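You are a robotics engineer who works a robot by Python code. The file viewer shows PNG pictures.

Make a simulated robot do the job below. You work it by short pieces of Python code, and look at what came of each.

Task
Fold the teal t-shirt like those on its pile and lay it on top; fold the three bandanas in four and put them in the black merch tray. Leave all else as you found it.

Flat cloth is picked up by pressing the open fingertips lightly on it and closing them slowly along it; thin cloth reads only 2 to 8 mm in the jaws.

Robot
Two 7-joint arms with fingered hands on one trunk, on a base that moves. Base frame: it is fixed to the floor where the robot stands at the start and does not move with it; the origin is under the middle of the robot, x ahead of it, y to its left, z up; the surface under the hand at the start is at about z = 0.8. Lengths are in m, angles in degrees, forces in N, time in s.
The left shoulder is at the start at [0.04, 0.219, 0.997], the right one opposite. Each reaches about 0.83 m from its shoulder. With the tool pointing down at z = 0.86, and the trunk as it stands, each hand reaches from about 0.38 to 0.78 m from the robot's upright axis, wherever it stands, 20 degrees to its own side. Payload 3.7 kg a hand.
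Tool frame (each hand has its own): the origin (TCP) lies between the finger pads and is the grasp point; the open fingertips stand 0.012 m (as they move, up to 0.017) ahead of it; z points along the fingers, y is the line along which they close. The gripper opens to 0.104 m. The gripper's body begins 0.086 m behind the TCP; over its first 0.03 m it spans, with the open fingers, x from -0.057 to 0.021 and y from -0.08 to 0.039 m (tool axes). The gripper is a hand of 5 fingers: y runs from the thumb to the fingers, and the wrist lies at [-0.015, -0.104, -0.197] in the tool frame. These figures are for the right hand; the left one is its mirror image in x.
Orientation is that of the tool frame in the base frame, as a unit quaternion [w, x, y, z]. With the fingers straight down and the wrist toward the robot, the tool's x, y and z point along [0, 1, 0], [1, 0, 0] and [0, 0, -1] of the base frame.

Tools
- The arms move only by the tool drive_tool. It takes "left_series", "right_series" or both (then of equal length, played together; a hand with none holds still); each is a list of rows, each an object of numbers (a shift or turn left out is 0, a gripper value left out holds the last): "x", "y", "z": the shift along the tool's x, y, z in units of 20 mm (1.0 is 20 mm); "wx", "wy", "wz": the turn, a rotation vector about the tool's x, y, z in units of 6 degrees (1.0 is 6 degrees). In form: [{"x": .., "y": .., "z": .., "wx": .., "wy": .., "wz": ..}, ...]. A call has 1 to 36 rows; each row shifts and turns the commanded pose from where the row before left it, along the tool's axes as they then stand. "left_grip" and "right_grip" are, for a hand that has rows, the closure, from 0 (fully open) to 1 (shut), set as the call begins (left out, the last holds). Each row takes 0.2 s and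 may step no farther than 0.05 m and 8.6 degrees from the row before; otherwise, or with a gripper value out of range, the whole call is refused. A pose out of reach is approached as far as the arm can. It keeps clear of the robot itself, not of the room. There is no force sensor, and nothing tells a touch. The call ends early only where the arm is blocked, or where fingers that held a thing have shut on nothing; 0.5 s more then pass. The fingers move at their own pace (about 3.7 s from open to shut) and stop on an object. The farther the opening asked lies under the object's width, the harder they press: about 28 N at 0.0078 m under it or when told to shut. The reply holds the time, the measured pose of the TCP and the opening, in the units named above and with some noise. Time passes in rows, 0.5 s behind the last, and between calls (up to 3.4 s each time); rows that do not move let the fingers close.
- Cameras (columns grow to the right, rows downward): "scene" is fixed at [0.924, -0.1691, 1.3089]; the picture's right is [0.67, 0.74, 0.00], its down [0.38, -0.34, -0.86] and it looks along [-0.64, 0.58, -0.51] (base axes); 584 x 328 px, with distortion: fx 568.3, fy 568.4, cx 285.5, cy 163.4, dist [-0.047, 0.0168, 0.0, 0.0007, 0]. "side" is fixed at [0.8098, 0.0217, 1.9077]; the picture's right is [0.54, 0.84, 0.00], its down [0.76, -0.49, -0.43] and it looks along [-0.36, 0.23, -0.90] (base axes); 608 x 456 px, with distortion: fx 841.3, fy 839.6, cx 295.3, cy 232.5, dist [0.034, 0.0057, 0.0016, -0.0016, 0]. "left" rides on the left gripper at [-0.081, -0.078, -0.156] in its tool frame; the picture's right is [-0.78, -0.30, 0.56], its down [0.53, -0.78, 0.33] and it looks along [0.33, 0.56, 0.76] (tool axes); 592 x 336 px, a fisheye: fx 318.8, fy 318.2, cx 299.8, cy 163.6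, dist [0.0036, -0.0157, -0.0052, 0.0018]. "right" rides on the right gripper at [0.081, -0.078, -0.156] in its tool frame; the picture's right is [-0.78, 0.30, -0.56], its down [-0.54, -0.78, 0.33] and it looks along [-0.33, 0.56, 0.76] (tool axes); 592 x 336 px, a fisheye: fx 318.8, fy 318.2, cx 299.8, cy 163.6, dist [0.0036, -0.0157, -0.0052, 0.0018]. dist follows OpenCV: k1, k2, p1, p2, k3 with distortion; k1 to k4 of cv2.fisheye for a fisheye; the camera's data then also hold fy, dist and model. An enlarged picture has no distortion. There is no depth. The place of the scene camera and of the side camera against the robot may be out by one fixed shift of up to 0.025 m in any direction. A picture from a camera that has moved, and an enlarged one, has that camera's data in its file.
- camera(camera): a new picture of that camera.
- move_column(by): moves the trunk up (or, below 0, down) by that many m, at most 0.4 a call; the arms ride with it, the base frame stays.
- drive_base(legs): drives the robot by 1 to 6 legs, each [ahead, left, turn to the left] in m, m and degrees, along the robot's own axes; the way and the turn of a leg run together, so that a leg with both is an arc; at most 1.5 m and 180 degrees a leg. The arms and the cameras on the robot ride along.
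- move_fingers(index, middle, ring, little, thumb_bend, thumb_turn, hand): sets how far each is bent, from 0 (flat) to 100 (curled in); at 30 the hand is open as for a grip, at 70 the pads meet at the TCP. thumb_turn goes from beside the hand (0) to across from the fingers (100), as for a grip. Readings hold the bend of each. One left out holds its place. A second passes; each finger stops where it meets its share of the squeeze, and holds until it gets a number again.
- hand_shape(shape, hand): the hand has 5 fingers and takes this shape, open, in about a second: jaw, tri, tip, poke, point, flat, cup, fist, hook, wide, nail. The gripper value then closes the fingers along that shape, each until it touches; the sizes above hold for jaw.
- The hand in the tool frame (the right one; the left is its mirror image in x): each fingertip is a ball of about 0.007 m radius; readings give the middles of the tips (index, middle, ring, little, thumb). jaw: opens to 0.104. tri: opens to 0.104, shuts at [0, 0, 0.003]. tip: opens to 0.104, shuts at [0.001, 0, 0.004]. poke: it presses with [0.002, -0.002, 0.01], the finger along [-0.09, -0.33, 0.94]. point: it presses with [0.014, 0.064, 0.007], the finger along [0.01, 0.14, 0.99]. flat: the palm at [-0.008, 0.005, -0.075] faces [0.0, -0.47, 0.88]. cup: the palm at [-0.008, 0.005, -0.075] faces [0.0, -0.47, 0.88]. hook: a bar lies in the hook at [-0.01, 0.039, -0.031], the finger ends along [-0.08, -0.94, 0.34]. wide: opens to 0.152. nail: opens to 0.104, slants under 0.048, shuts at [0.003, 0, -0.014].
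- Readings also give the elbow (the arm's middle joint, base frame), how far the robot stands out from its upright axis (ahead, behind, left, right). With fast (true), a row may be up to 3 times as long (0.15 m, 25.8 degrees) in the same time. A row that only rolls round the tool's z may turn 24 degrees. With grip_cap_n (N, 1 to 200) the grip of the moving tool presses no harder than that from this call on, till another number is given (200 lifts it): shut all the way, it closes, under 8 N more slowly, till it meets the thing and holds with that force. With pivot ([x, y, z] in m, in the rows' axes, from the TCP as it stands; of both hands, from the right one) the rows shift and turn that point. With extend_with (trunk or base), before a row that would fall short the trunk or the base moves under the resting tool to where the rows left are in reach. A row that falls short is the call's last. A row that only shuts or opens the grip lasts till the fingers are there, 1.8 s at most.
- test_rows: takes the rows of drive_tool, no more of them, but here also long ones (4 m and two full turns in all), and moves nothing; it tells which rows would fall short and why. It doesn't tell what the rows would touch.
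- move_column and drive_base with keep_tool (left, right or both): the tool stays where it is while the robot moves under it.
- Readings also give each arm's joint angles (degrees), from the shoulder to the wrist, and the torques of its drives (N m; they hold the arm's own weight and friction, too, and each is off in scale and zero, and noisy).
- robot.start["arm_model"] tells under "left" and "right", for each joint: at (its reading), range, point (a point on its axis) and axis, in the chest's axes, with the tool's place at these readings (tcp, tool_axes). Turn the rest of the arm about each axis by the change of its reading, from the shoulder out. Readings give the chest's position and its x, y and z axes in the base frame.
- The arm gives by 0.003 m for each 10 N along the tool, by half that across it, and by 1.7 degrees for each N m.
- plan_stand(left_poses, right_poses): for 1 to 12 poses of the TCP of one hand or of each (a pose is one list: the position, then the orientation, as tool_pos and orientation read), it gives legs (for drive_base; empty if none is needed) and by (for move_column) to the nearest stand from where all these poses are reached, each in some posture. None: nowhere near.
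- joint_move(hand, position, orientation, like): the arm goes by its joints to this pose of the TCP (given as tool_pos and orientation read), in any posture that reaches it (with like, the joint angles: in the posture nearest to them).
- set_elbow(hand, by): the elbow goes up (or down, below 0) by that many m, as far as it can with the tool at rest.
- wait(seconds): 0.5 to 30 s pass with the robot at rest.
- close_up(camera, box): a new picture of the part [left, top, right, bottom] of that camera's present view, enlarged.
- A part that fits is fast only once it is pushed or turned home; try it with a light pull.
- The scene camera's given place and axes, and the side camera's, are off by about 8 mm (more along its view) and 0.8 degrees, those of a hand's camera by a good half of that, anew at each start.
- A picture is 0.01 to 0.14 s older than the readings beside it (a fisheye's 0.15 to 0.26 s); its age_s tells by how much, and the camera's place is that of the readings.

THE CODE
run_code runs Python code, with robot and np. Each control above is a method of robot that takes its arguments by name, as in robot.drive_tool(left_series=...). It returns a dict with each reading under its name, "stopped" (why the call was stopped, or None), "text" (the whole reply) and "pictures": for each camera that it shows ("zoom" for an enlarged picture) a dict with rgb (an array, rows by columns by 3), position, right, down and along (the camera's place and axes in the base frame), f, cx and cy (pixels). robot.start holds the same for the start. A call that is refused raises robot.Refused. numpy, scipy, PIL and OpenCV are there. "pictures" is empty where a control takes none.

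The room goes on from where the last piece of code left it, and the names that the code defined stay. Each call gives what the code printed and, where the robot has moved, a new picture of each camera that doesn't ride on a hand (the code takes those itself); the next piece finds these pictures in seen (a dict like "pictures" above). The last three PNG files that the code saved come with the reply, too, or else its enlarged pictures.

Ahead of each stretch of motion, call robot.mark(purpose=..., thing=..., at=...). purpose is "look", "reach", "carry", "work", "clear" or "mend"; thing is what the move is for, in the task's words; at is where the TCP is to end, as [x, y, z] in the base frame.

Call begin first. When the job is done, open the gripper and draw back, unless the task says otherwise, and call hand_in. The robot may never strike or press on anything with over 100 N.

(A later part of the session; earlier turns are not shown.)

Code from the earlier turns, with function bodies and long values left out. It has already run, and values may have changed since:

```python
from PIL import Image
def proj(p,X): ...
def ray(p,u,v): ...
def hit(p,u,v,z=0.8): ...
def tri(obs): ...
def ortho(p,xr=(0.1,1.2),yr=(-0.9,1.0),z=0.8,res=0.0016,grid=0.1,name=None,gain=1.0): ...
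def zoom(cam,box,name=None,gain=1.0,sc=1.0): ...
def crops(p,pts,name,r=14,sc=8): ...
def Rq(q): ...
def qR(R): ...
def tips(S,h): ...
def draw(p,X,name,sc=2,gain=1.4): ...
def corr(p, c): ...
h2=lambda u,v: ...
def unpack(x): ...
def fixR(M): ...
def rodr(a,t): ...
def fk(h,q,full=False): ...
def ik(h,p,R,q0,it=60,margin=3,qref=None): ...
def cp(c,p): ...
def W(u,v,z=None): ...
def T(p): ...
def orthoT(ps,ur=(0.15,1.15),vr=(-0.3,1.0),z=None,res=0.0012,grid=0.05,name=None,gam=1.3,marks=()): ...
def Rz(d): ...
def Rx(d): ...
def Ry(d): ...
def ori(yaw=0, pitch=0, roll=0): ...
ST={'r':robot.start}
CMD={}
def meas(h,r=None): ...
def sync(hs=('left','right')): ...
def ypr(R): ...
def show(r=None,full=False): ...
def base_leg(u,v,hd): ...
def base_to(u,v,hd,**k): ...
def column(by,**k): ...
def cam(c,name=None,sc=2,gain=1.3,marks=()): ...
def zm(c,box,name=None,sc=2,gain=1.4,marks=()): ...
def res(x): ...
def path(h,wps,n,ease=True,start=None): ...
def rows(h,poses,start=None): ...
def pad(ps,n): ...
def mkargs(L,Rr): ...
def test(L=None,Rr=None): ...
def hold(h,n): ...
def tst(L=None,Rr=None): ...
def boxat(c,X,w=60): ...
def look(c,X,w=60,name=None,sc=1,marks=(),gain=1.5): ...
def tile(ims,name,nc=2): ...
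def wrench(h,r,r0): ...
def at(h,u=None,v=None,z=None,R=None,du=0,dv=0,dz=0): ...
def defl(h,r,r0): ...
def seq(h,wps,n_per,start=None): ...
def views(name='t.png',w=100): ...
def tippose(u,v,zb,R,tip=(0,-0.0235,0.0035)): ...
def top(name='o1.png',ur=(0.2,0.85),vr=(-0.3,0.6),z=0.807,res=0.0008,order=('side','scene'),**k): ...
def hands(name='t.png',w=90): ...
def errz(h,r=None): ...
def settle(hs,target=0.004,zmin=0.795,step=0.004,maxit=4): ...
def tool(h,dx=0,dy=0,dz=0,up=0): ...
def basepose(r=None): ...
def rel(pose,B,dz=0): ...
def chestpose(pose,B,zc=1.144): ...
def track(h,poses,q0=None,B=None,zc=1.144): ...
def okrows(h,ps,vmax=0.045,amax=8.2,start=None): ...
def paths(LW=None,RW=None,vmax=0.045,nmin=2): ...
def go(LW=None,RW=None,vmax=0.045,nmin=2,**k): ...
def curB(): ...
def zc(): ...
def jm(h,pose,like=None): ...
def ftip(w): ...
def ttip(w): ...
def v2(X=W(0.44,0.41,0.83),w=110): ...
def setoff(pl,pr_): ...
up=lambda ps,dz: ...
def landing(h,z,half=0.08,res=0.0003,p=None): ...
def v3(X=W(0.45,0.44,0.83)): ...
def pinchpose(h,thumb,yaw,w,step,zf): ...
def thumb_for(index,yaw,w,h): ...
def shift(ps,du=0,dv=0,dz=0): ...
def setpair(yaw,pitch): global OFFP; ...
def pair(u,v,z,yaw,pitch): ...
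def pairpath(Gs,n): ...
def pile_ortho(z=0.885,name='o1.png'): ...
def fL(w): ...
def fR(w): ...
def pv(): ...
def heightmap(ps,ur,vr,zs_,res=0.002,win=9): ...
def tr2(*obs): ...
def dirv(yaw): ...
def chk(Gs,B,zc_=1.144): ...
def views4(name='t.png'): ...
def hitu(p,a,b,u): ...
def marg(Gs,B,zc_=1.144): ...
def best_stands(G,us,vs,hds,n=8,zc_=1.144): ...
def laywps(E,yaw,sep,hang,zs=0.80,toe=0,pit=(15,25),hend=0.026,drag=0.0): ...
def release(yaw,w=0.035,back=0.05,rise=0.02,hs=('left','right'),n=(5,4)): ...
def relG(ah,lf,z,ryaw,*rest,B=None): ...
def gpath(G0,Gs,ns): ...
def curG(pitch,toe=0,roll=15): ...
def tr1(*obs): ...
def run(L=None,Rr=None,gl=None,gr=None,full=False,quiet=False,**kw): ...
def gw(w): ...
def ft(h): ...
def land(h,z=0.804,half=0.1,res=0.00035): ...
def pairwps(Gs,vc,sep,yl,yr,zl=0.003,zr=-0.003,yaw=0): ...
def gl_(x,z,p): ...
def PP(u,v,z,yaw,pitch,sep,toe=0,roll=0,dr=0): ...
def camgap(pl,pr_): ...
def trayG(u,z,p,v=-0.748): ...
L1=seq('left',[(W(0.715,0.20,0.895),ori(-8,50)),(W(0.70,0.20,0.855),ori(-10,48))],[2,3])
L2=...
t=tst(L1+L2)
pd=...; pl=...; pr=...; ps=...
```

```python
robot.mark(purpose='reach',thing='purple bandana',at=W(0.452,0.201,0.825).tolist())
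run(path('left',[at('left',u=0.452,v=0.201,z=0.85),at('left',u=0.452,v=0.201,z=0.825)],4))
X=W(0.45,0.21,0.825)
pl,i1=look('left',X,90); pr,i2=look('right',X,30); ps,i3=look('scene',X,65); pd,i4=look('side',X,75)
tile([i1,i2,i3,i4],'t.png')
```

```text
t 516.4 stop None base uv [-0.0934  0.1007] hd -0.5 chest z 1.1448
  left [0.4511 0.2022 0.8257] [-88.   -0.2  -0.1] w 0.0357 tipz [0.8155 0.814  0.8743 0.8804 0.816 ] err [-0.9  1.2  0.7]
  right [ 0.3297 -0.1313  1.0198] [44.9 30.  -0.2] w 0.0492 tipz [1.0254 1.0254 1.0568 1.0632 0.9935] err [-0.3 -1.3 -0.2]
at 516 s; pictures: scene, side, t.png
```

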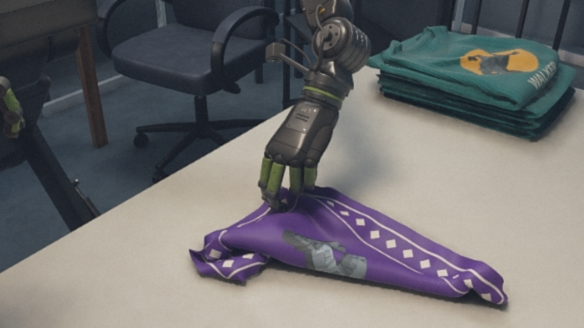

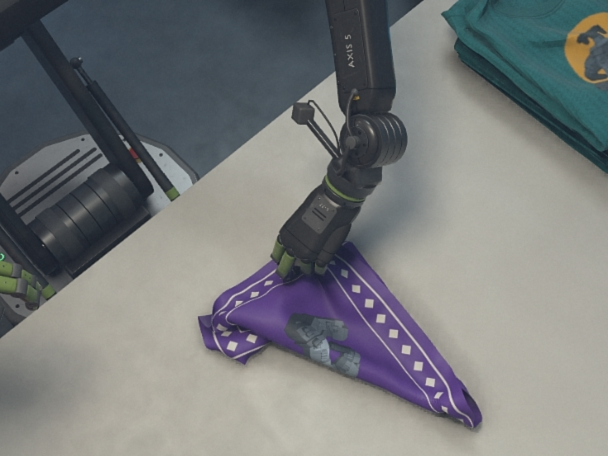

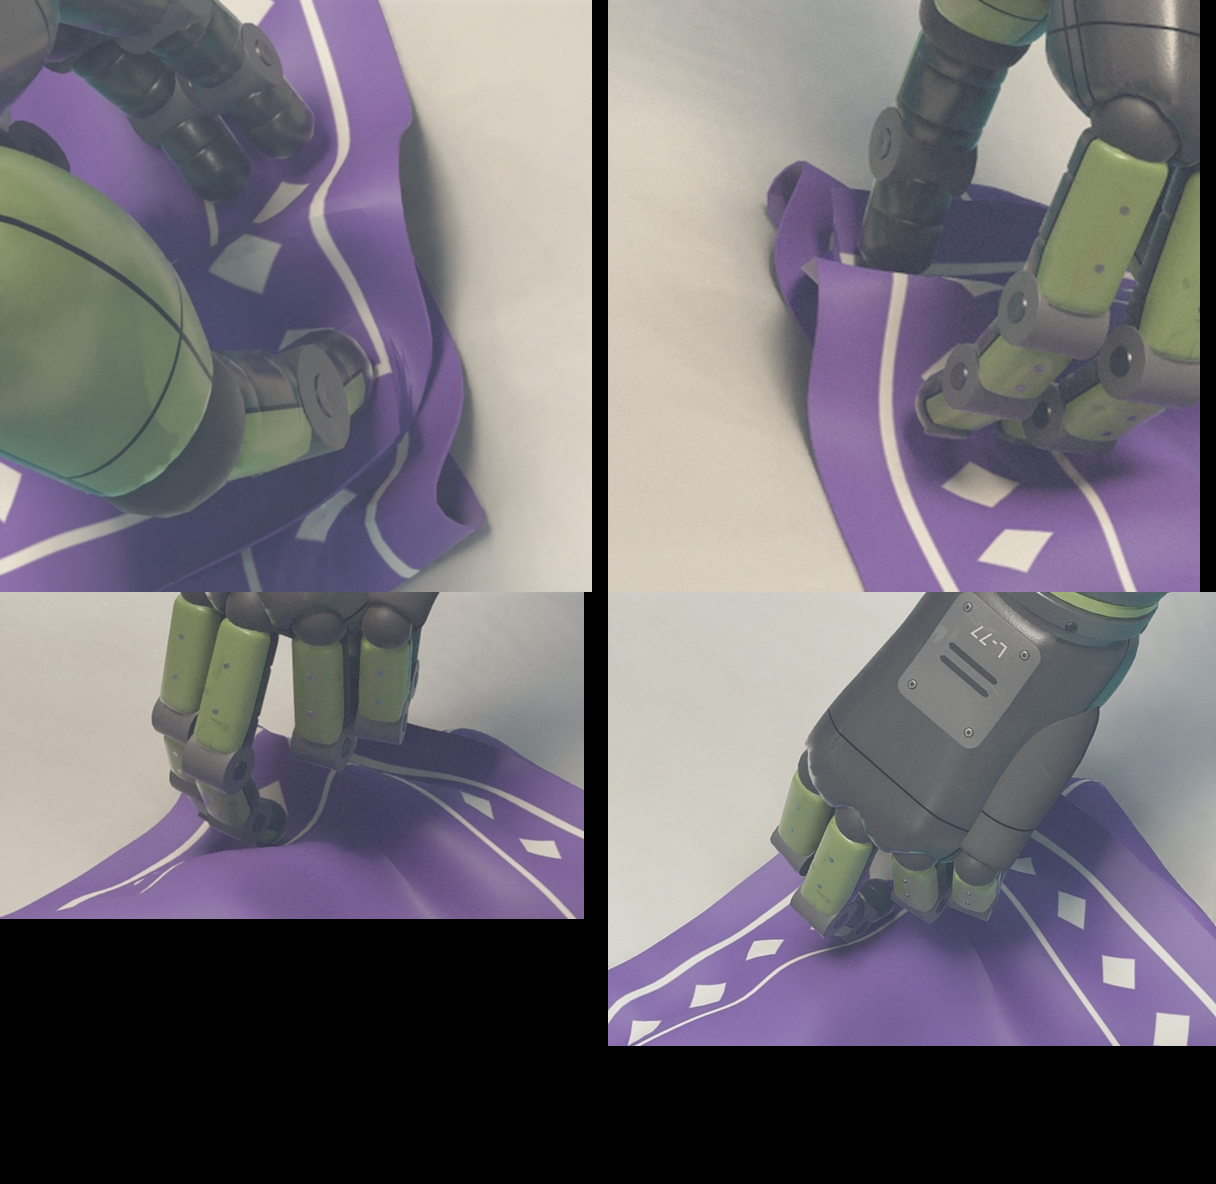

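```python
robot.mark(purpose='work',thing='purple bandana',at=W(0.44,0.25,0.885).tolist())
p_=at('left',z=0.8235)
run([p_]*7,gl=1,grip_cap_n=15,quiet=True); ft('left')
go([(W(0.45,0.21,0.855),ori(-88,0)),(W(0.44,0.25,0.885),ori(-85,3))],None,vmax=0.025); ft('left')
X=W(0.45,0.21,0.84)
pl,i1=look('left',CMD['left'][0]-[0,0,0.03],130); pr,i2=look('right',X,70); ps,i3=look('scene',X,130); pd,i4=look('side',X,130)
tile([i1,i2,i3,i4],'t.png')
```

```text
left index [-0.0101  0.0028  0.0034] thumb [-0.0003 -0.0094  0.0042] w 0.0
t 520.6 stop None base uv [-0.0934  0.1007] hd -0.5 chest z 1.1438
  left [0.4399 0.2505 0.8856] [-85.1   2.9  -0.2] w 0.0 tipz [0.8754 0.8758 0.9446 0.9488 0.8739] err [-0.1  0.5  0.6]
  right [ 0.3299 -0.1312  1.0196] [44.9 29.9 -0.2] w 0.0492 tipz [1.0251 1.0251 1.0567 1.0631 0.9934] err [-0.1 -1.2 -0.4]
left index [-0.0101  0.0028  0.0034] thumb [-0.0003 -0.0094  0.0042] w 0.0
at 521 s; pictures: scene, side, t.png
```

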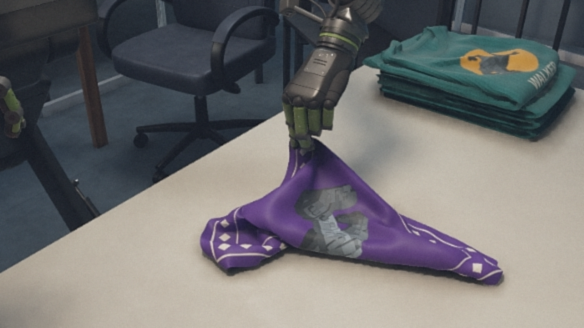

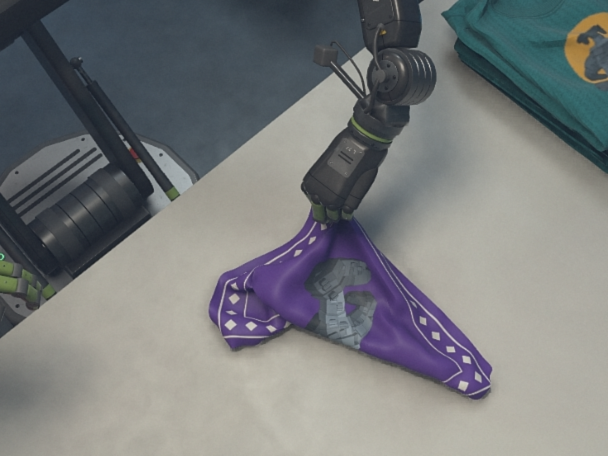

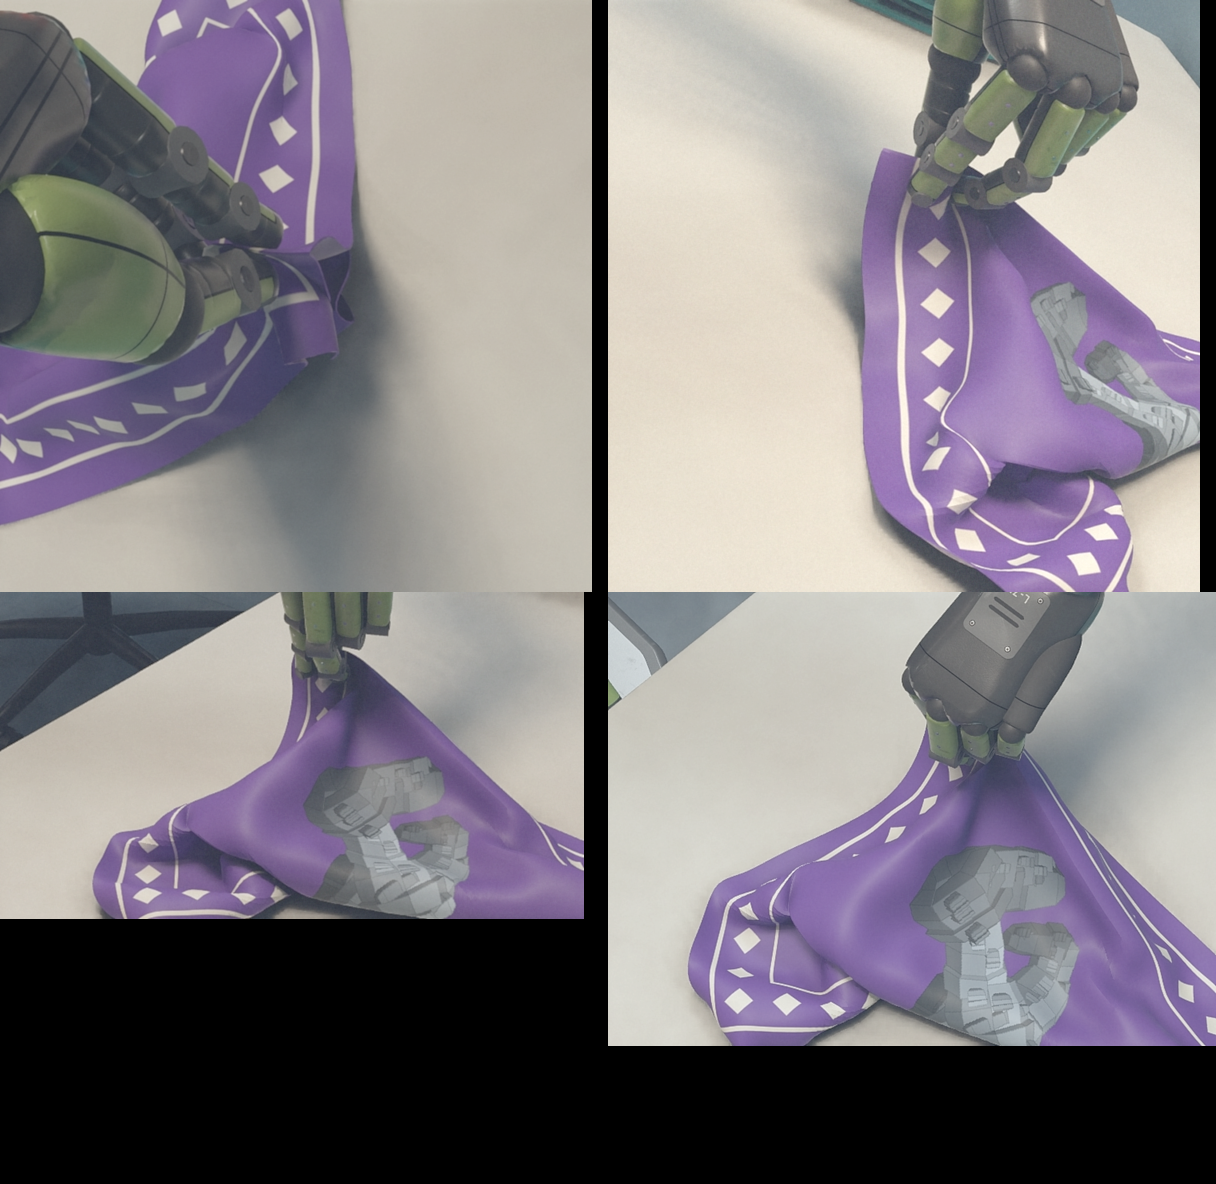

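```python
wp=[(W(0.425,0.34,0.885),ori(-80,5)),(W(0.42,0.43,0.87),ori(-72,6))]
robot.mark(purpose='work',thing='purple bandana',at=wp[-1][0].tolist())
go(wp,[(W(0.38,0.0,0.95),ori(45,15))],vmax=0.03); ft('left')
X=W(0.45,0.12,0.81)
pr,i2=look('right',X,90); ps,i3=look('scene',X,90); pd,i4=look('side',X,90)
i1=orthoT(cam('side'),(0.27,0.75),(0.0,0.48),z=0.805,res=0.0008,gam=1.6)
tile([i1,i2,i3,i4],'t.png')
```

```text
t 523.2 stop None base uv [-0.0934  0.1007] hd -0.5 chest z 1.1441
  left [0.4201 0.4311 0.8709] [-72.2   5.8  -0.1] w 0.0 tipz [0.8608 0.861  0.9295 0.9336 0.8588] err [0.1 1.1 0.9]
  right [0.3799 0.     0.9501] [45.1 15.1  0.2] w 0.0492 tipz [0.9477 0.9476 0.9941 1.0013 0.9313] err [-0.1  0.   0.1]
left index [-0.0101  0.0028  0.0034] thumb [-0.0003 -0.0094  0.0042] w 0.0
at 523 s; pictures: scene, side, t.png
```

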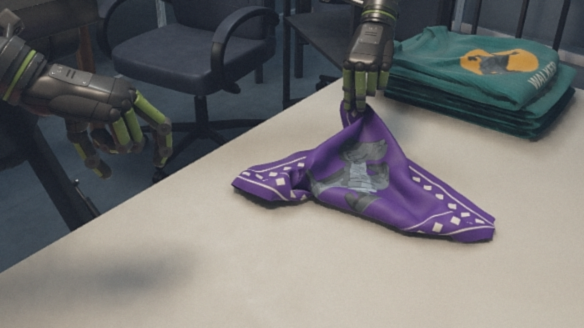

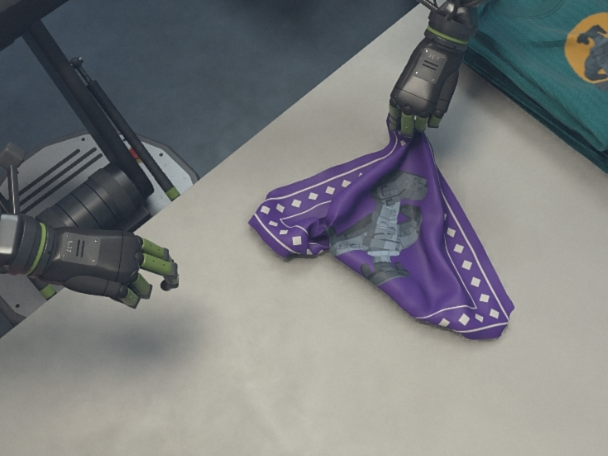

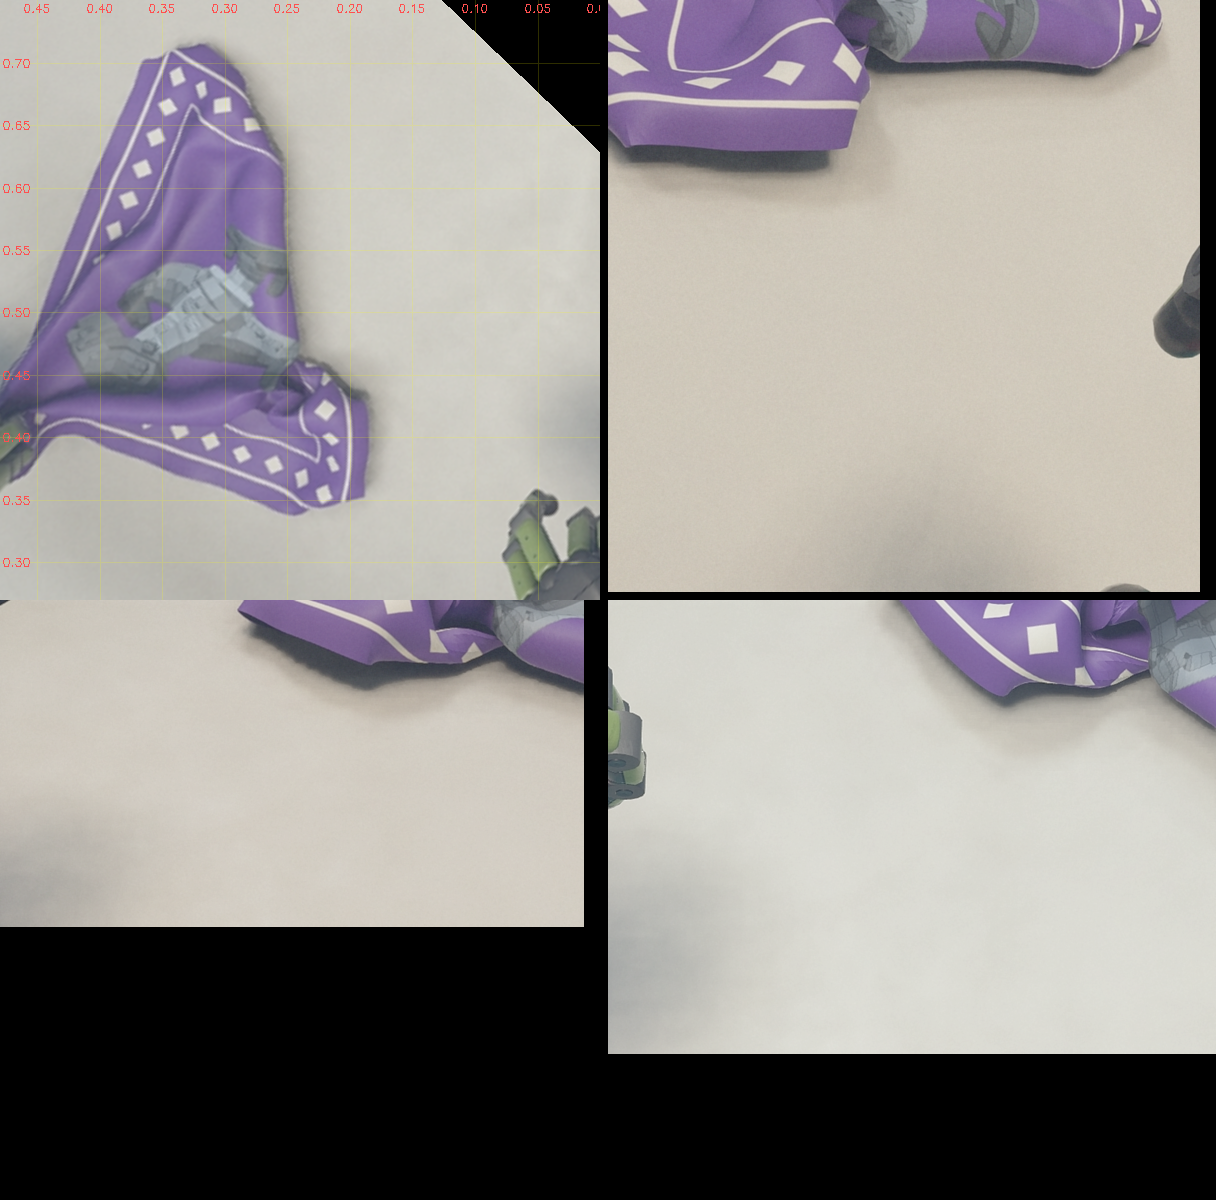

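```python
X=W(0.385,0.225,0.815)
pr,i2=look('right',X,55); ps,i3=look('scene',X,60); pd,i4=look('side',X,60); pl,i1=look('left',X,50)
tile([i1,i2,i3,i4],'t.png')
```

```text
at 523 s; pictures: t.png
```

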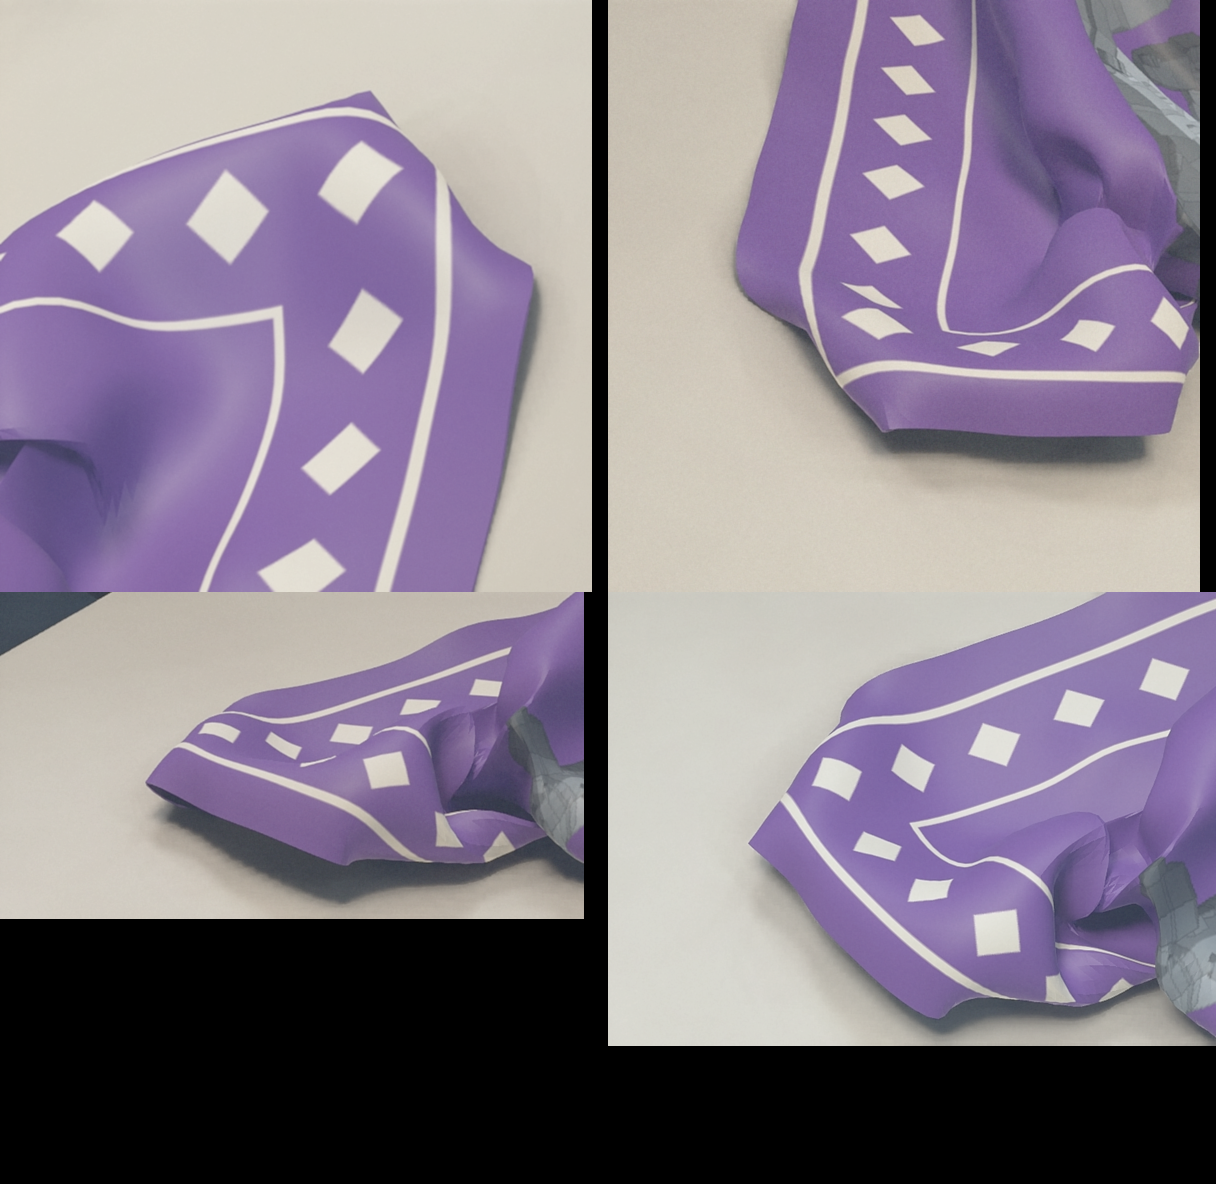

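```python
for nm,a,b,c,d_ in [('d1',(360,182),(269,323),(220,140),(229,186)),('d2',(365,331),(263,295),(283,154),(305,176)),('d3',(341,458),(272,244),(351,142),(386,152)),('d4',(305,575),(285,182),(419,114),(470,116))]:
    print(nm,tr1((pl,*a),(pr,*b),(ps,*c),(pd,*d_)))
robot.mark(purpose='reach',thing='purple bandana',at=W(0.37,0.243,0.807).tolist())
go(None,[(W(0.36,0.19,0.90),ori(48,8)),(W(0.37,0.243,0.85),ori(50,4))],gr=gw(0.05))
Image.fromarray(land('right',z=0.808,half=0.09,res=0.0003)).save('a.png')
```

```text
d1 (array([0.364, 0.214, 0.823]), [0.0011, 0.0008, 0.001, 0.0009])
d2 (array([0.371, 0.236, 0.81 ]), [0.0012, 0.0009, 0.0012, 0.0011])
d3 (array([0.38 , 0.26 , 0.806]), [0.0011, 0.0009, 0.0011, 0.001])
d4 (array([0.389, 0.285, 0.808]), [0.0009, 0.0007, 0.0008, 0.0011])
t 525.3 stop None base uv [-0.0934  0.1007] hd -0.5 chest z 1.1445
  left [0.4201 0.4312 0.8708] [-72.2   5.8  -0.1] w 0.0 tipz [0.8607 0.8609 0.9294 0.9335 0.8587] err [0.1 1.2 0.8]
  right [0.3704 0.2433 0.8491] [49.8  3.9  0.1] w 0.0492 tipz [0.8404 0.8404 0.8962 0.9039 0.8365] err [ 0.4  0.3 -0.9]
at 525 s; pictures: scene, side, a.png
```

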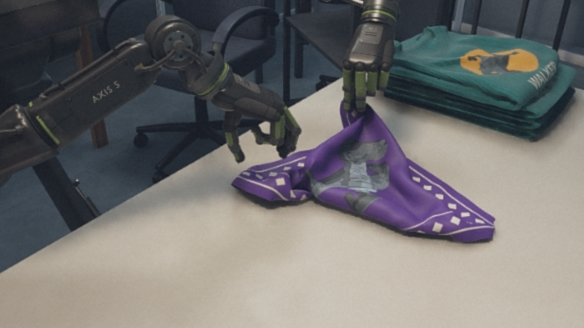

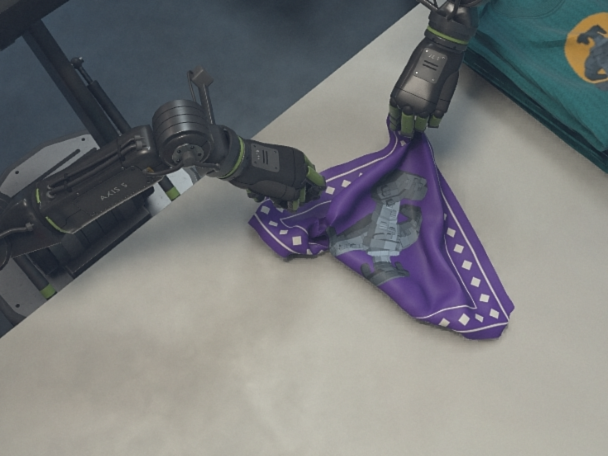

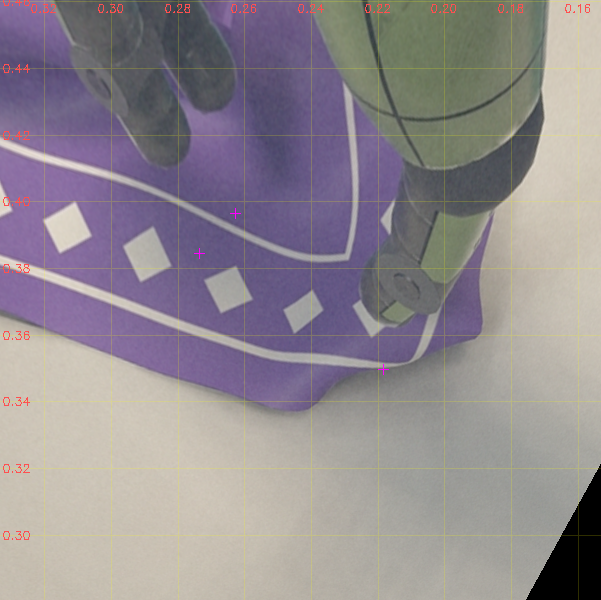

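```python
R_=ori(57,3)
robot.mark(purpose='reach',thing='purple bandana',at=W(0.378,0.243,0.807).tolist())
r0=ST['r']
run(None,seq('right',[(W(0.378,0.243,0.832),R_),(W(0.378,0.243,0.8075),R_)],[2,4]),quiet=True)
settle(['right']); print(wrench('right',ST['r'],r0))
p,i1=look('right',CMD['right'][0],90)
robot.mark(purpose='work',thing='purple bandana',at=CMD['right'][0].tolist())
run(None,hold('right',9),gr=1,grip_cap_n=15,quiet=True); ft('right')
p,i2=look('right',CMD['right'][0],90)
go(None,[at('right',z=0.865)],vmax=0.025); ft('right')
p,i3=look('right',CMD['right'][0]-[0,0,0.02],110); p,i4=look('left',CMD['right'][0]-[0,0,0.02],70)
tile([i1,i2,i3,i4],'t.png')
```

```text
t 526.9 stop None base uv [-0.0935  0.1007] hd -0.5 chest z 1.1445
  left [0.4196 0.4311 0.8711] [-72.2   5.8   0. ] w 0.0 tipz [0.861  0.8612 0.9297 0.9339 0.859 ] err [-0.4  1.1  1.1]
  right [0.3785 0.2439 0.8137] [57.1  2.9 -0.1] w 0.0499 tipz [0.8044 0.8045 0.861  0.8688 0.8018] err [0.5 0.9 6.2]
[1.7 0.6 9.6]
right index [ 0.0066 -0.0031  0.0021] thumb [-0.0002 -0.0098  0.0006] w 0.0016
t 532.5 stop None base uv [-0.0934  0.1007] hd -0.5 chest z 1.1445
  left [0.4202 0.4313 0.8709] [-72.2   5.8  -0.1] w 0.0 tipz [0.8608 0.861  0.9295 0.9336 0.8588] err [0.2 1.3 0.9]
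  right [0.3785 0.2433 0.8648] [57.1  3.1  0. ] w 0.003 tipz [0.8555 0.8579 0.9239 0.9282 0.8573] err [ 0.5  0.3 -0.2]
right index [ 0.0068 -0.0005  0.0023] thumb [ 0.0001 -0.0095  0.    ] w 0.003
at 532 s; pictures: scene, side, t.png
```

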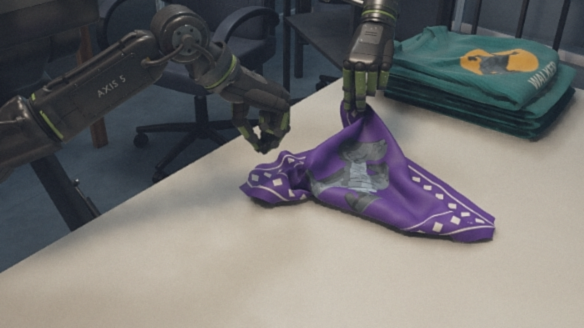

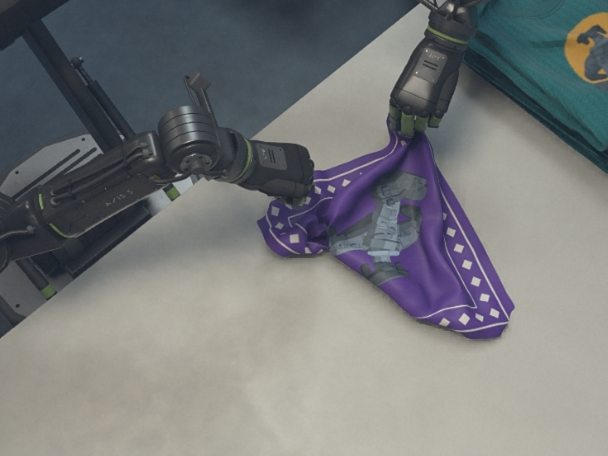

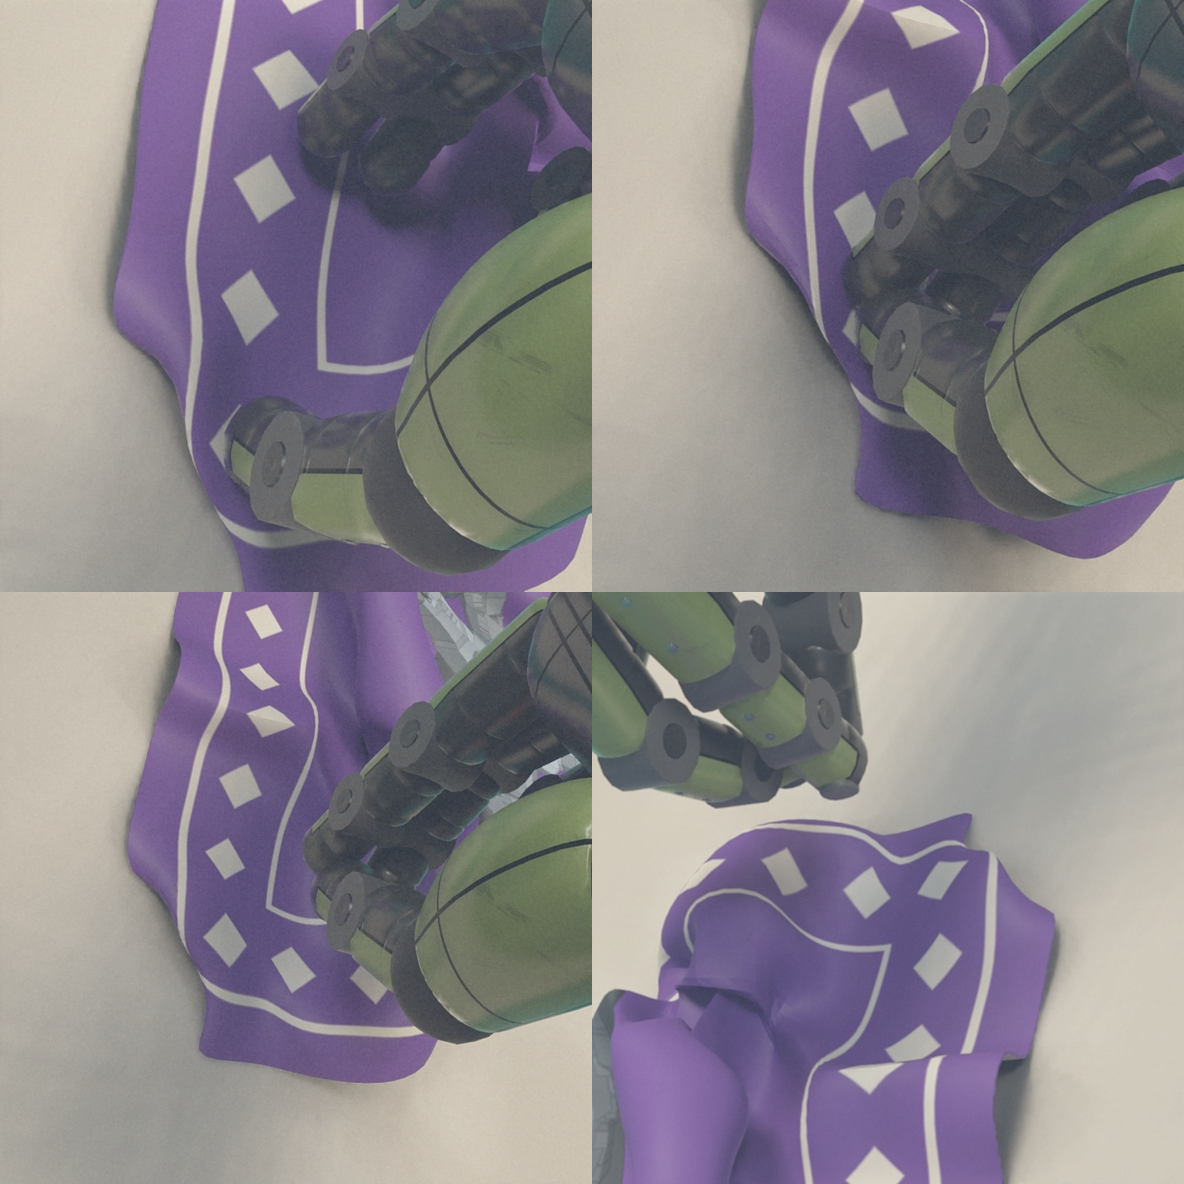

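```python
X=W(0.385,0.255,0.815)
pr,i2=look('right',X,70); ps,i3=look('scene',X,60); pd,i4=look('side',X,60); pl,i1=look('left',X,55)
tile([i1,i2,i3,i4],'t.png'); Image.fromarray(land('right',z=0.808,half=0.09,res=0.0003)).save('a.png')
```

```text
at 532 s; pictures: t.png, a.png
```

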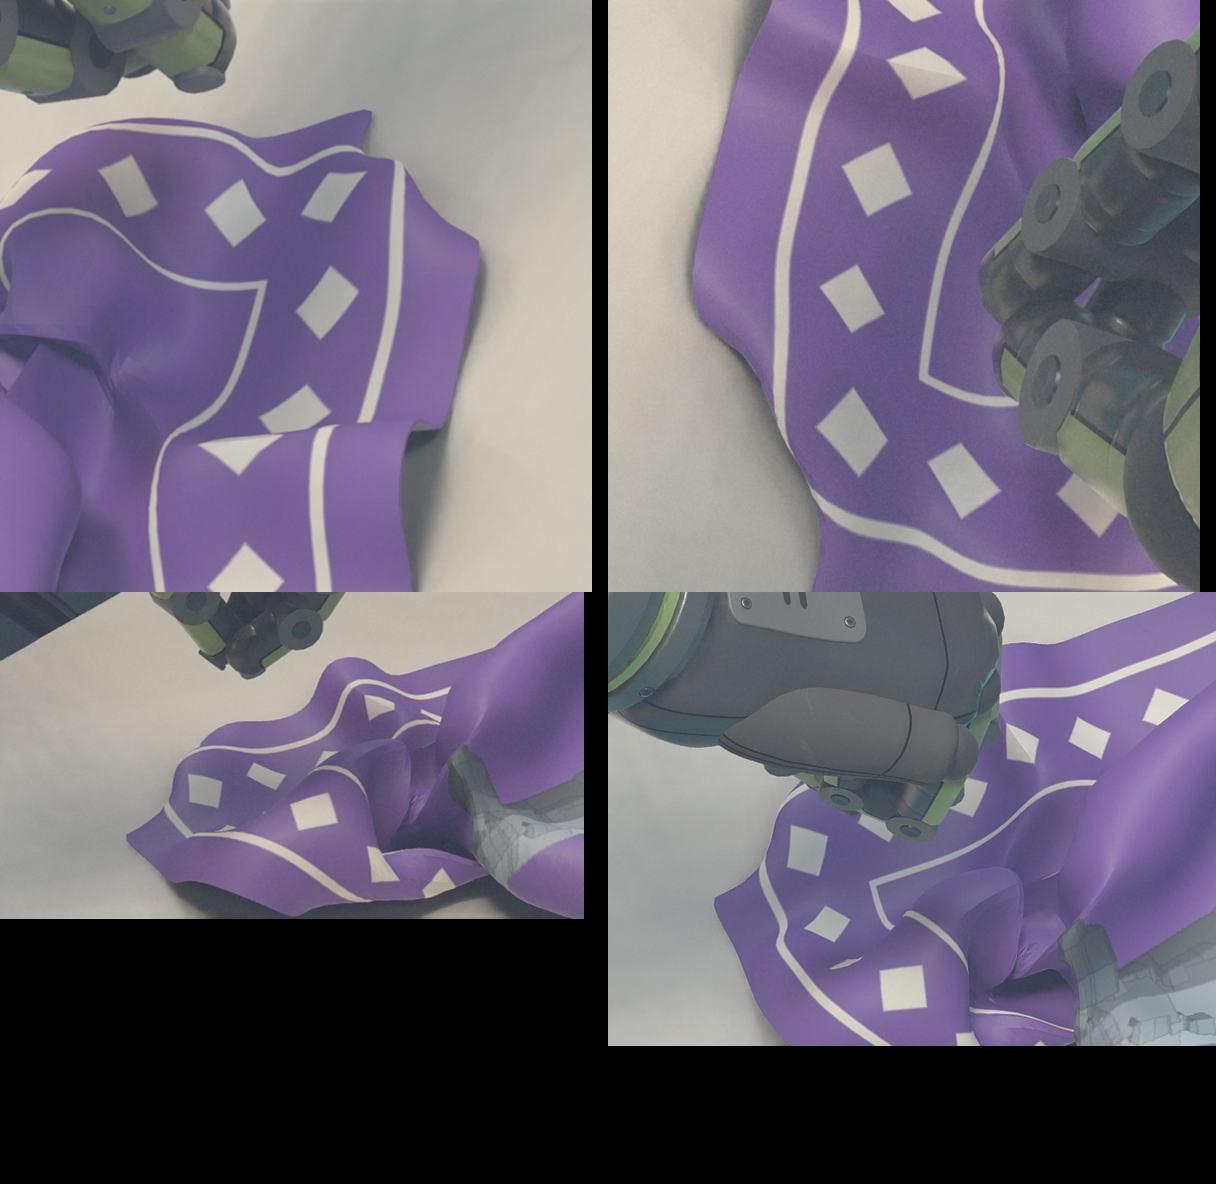

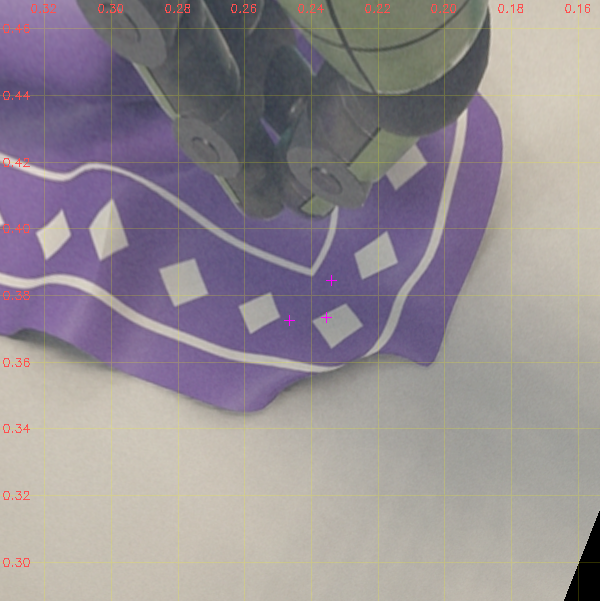

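```python
R_=ori(68,-2)
robot.mark(purpose='mend',thing='purple bandana',at=W(0.388,0.252,0.807).tolist())
r0=ST['r']
run(None,seq('right',[(W(0.388,0.252,0.84),R_),(W(0.388,0.252,0.8068),R_)],[8,4]),gr=gw(0.05),quiet=True)
settle(['right']); print(wrench('right',ST['r'],r0))
p,i1=look('right',CMD['right'][0],90); p,i2=look('left',CMD['right'][0],50)
tile([i1,i2],'t.png')
```

```text
t 535.4 stop None base uv [-0.0934  0.1007] hd -0.5 chest z 1.1439
  left [0.4195 0.431  0.8713] [-72.2   5.8   0. ] w 0.0 tipz [0.8612 0.8614 0.9299 0.9341 0.8592] err [-0.5  1.   1.3]
  right [0.3888 0.2539 0.8121] [68.  -1.3 -0.1] w 0.0492 tipz [0.8001 0.801  0.8626 0.8674 0.8029] err [0.8 1.9 5.3]
[1.8 1.2 9.4]
at 535 s; pictures: scene, side, t.png
```

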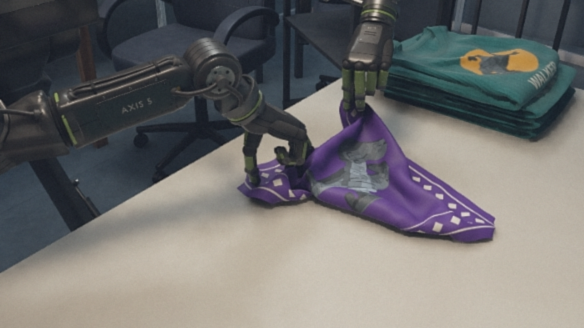

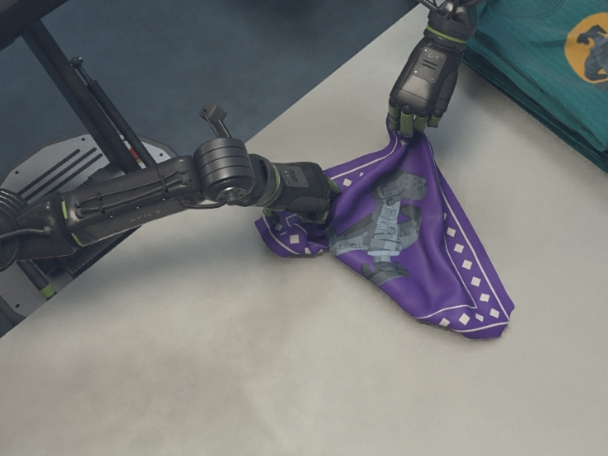

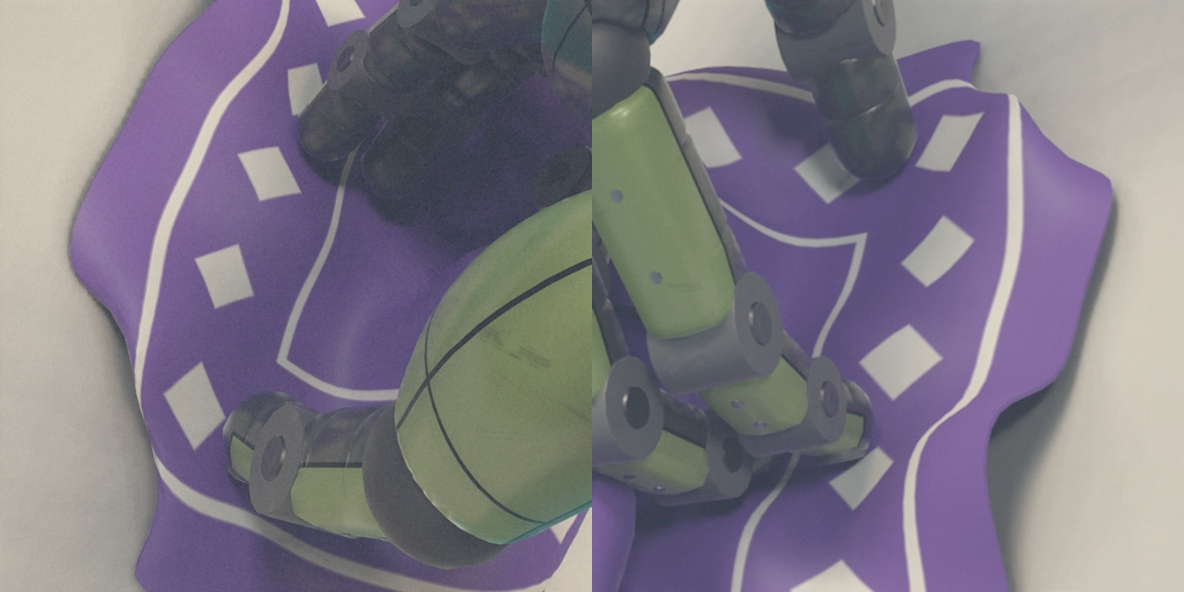

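```python
robot.mark(purpose='work',thing='purple bandana',at=CMD['right'][0].tolist())
run(None,hold('right',9),gr=1,grip_cap_n=15,quiet=True); ft('right')
p,i1=look('right',CMD['right'][0],90); p,i2=look('left',CMD['right'][0],50)
tile([i1,i2],'t.png')
```

```text
right index [0.01  0.004 0.004] thumb [ 0.0018 -0.0101  0.0033] w 0.0
at 540 s; pictures: scene, side, t.png
```

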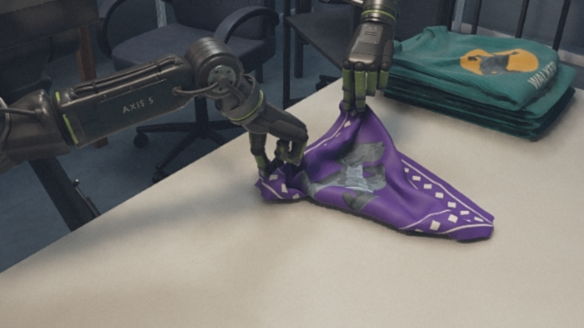

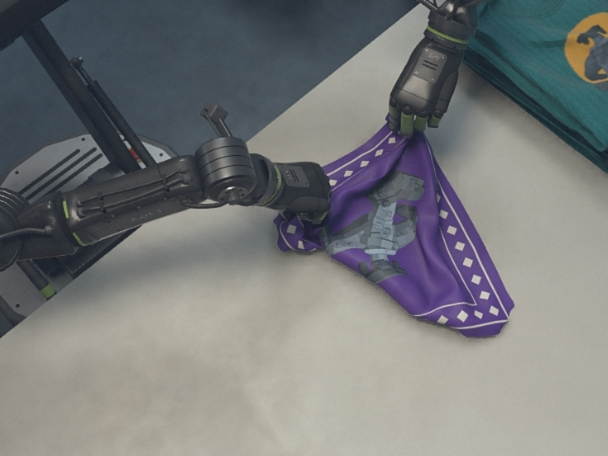

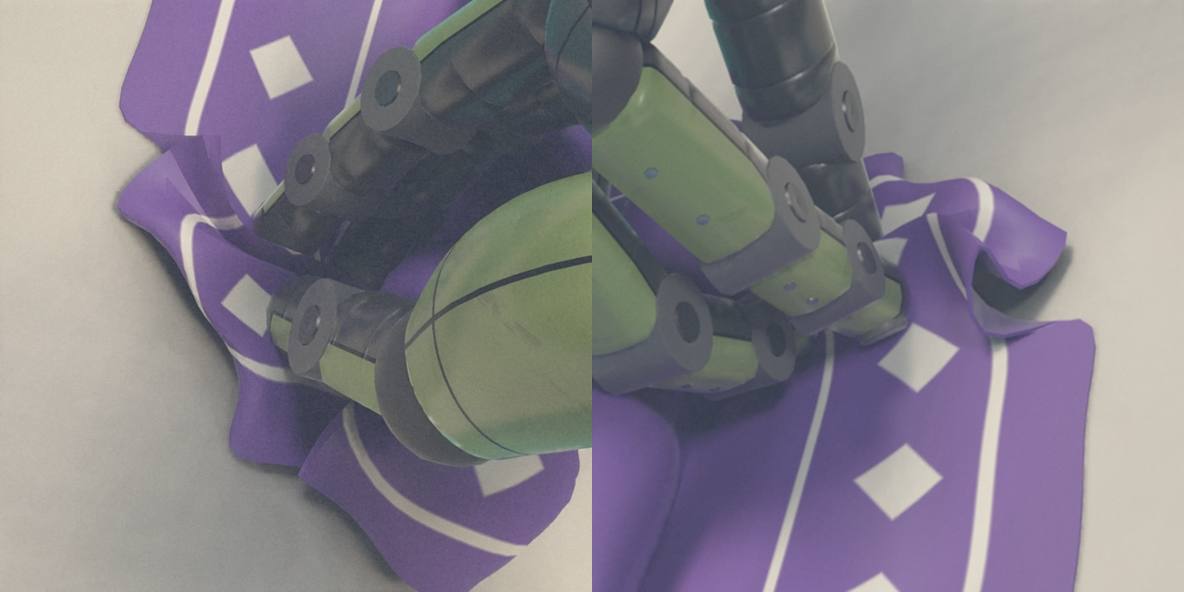

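```python
def pw(u,v,z,yaw,sep,yl,yr,p):
    l=dirv(yaw+90); c=np.array([u,v])
    return (W(*(c+l*sep/2),z+0.003),ori(yaw+yl,p)),(W(*(c-l*sep/2),z-0.003),ori(yaw+yr,p))
ws=[pw(0.41,0.34,0.90,-10,0.188,-62,72,5),pw(0.46,0.28,1.05,-5,0.195,-58,58,18),pw(0.50,0.20,1.22,0,0.203,-50,48,30)]
L=seq('left',[w[0] for w in ws],[4,6,7]); R=seq('right',[w[1] for w in ws],[4,6,7])
print(okrows('left',L),okrows('right',R),[round(float(np.linalg.norm(a[0]-b[0])),3) for a,b in zip(L,R)]); t=tst(L,R)
if 'short' not in t['text']:
    robot.mark(purpose='work',thing='purple bandana',at=L[-1][0].tolist())
    run(L,R); ft('left'); ft('right'); views4('t.png')
```

```text
True True [0.189, 0.188, 0.187, 0.188, 0.189, 0.191, 0.192, 0.193, 0.194, 0.195, 0.196, 0.197, 0.199, 0.2, 0.201, 0.202, 0.203]
['every row is in reach']
t 543.4 stop None base uv [-0.0934  0.1007] hd -0.5 chest z 1.1445
  left [0.5011 0.3005 1.2239] [-50.2  29.8   0.2] w 0.0 tipz [1.2153 1.2133 1.2723 1.2756 1.2086] err [ 1.1 -1.   0.9]
  right [0.5002 0.0981 1.2171] [48.5 30.  -0.2] w 0.0 tipz [1.2075 1.2086 1.265  1.2681 1.202 ] err [ 0.2 -0.4  0.1]
left index [-0.0101  0.0028  0.0034] thumb [-0.0003 -0.0094  0.0042] w 0.0
right index [0.0102 0.0027 0.0045] thumb [ 0.0009 -0.0102  0.0035] w 0.0
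at 544 s; pictures: scene, side, t.png
```

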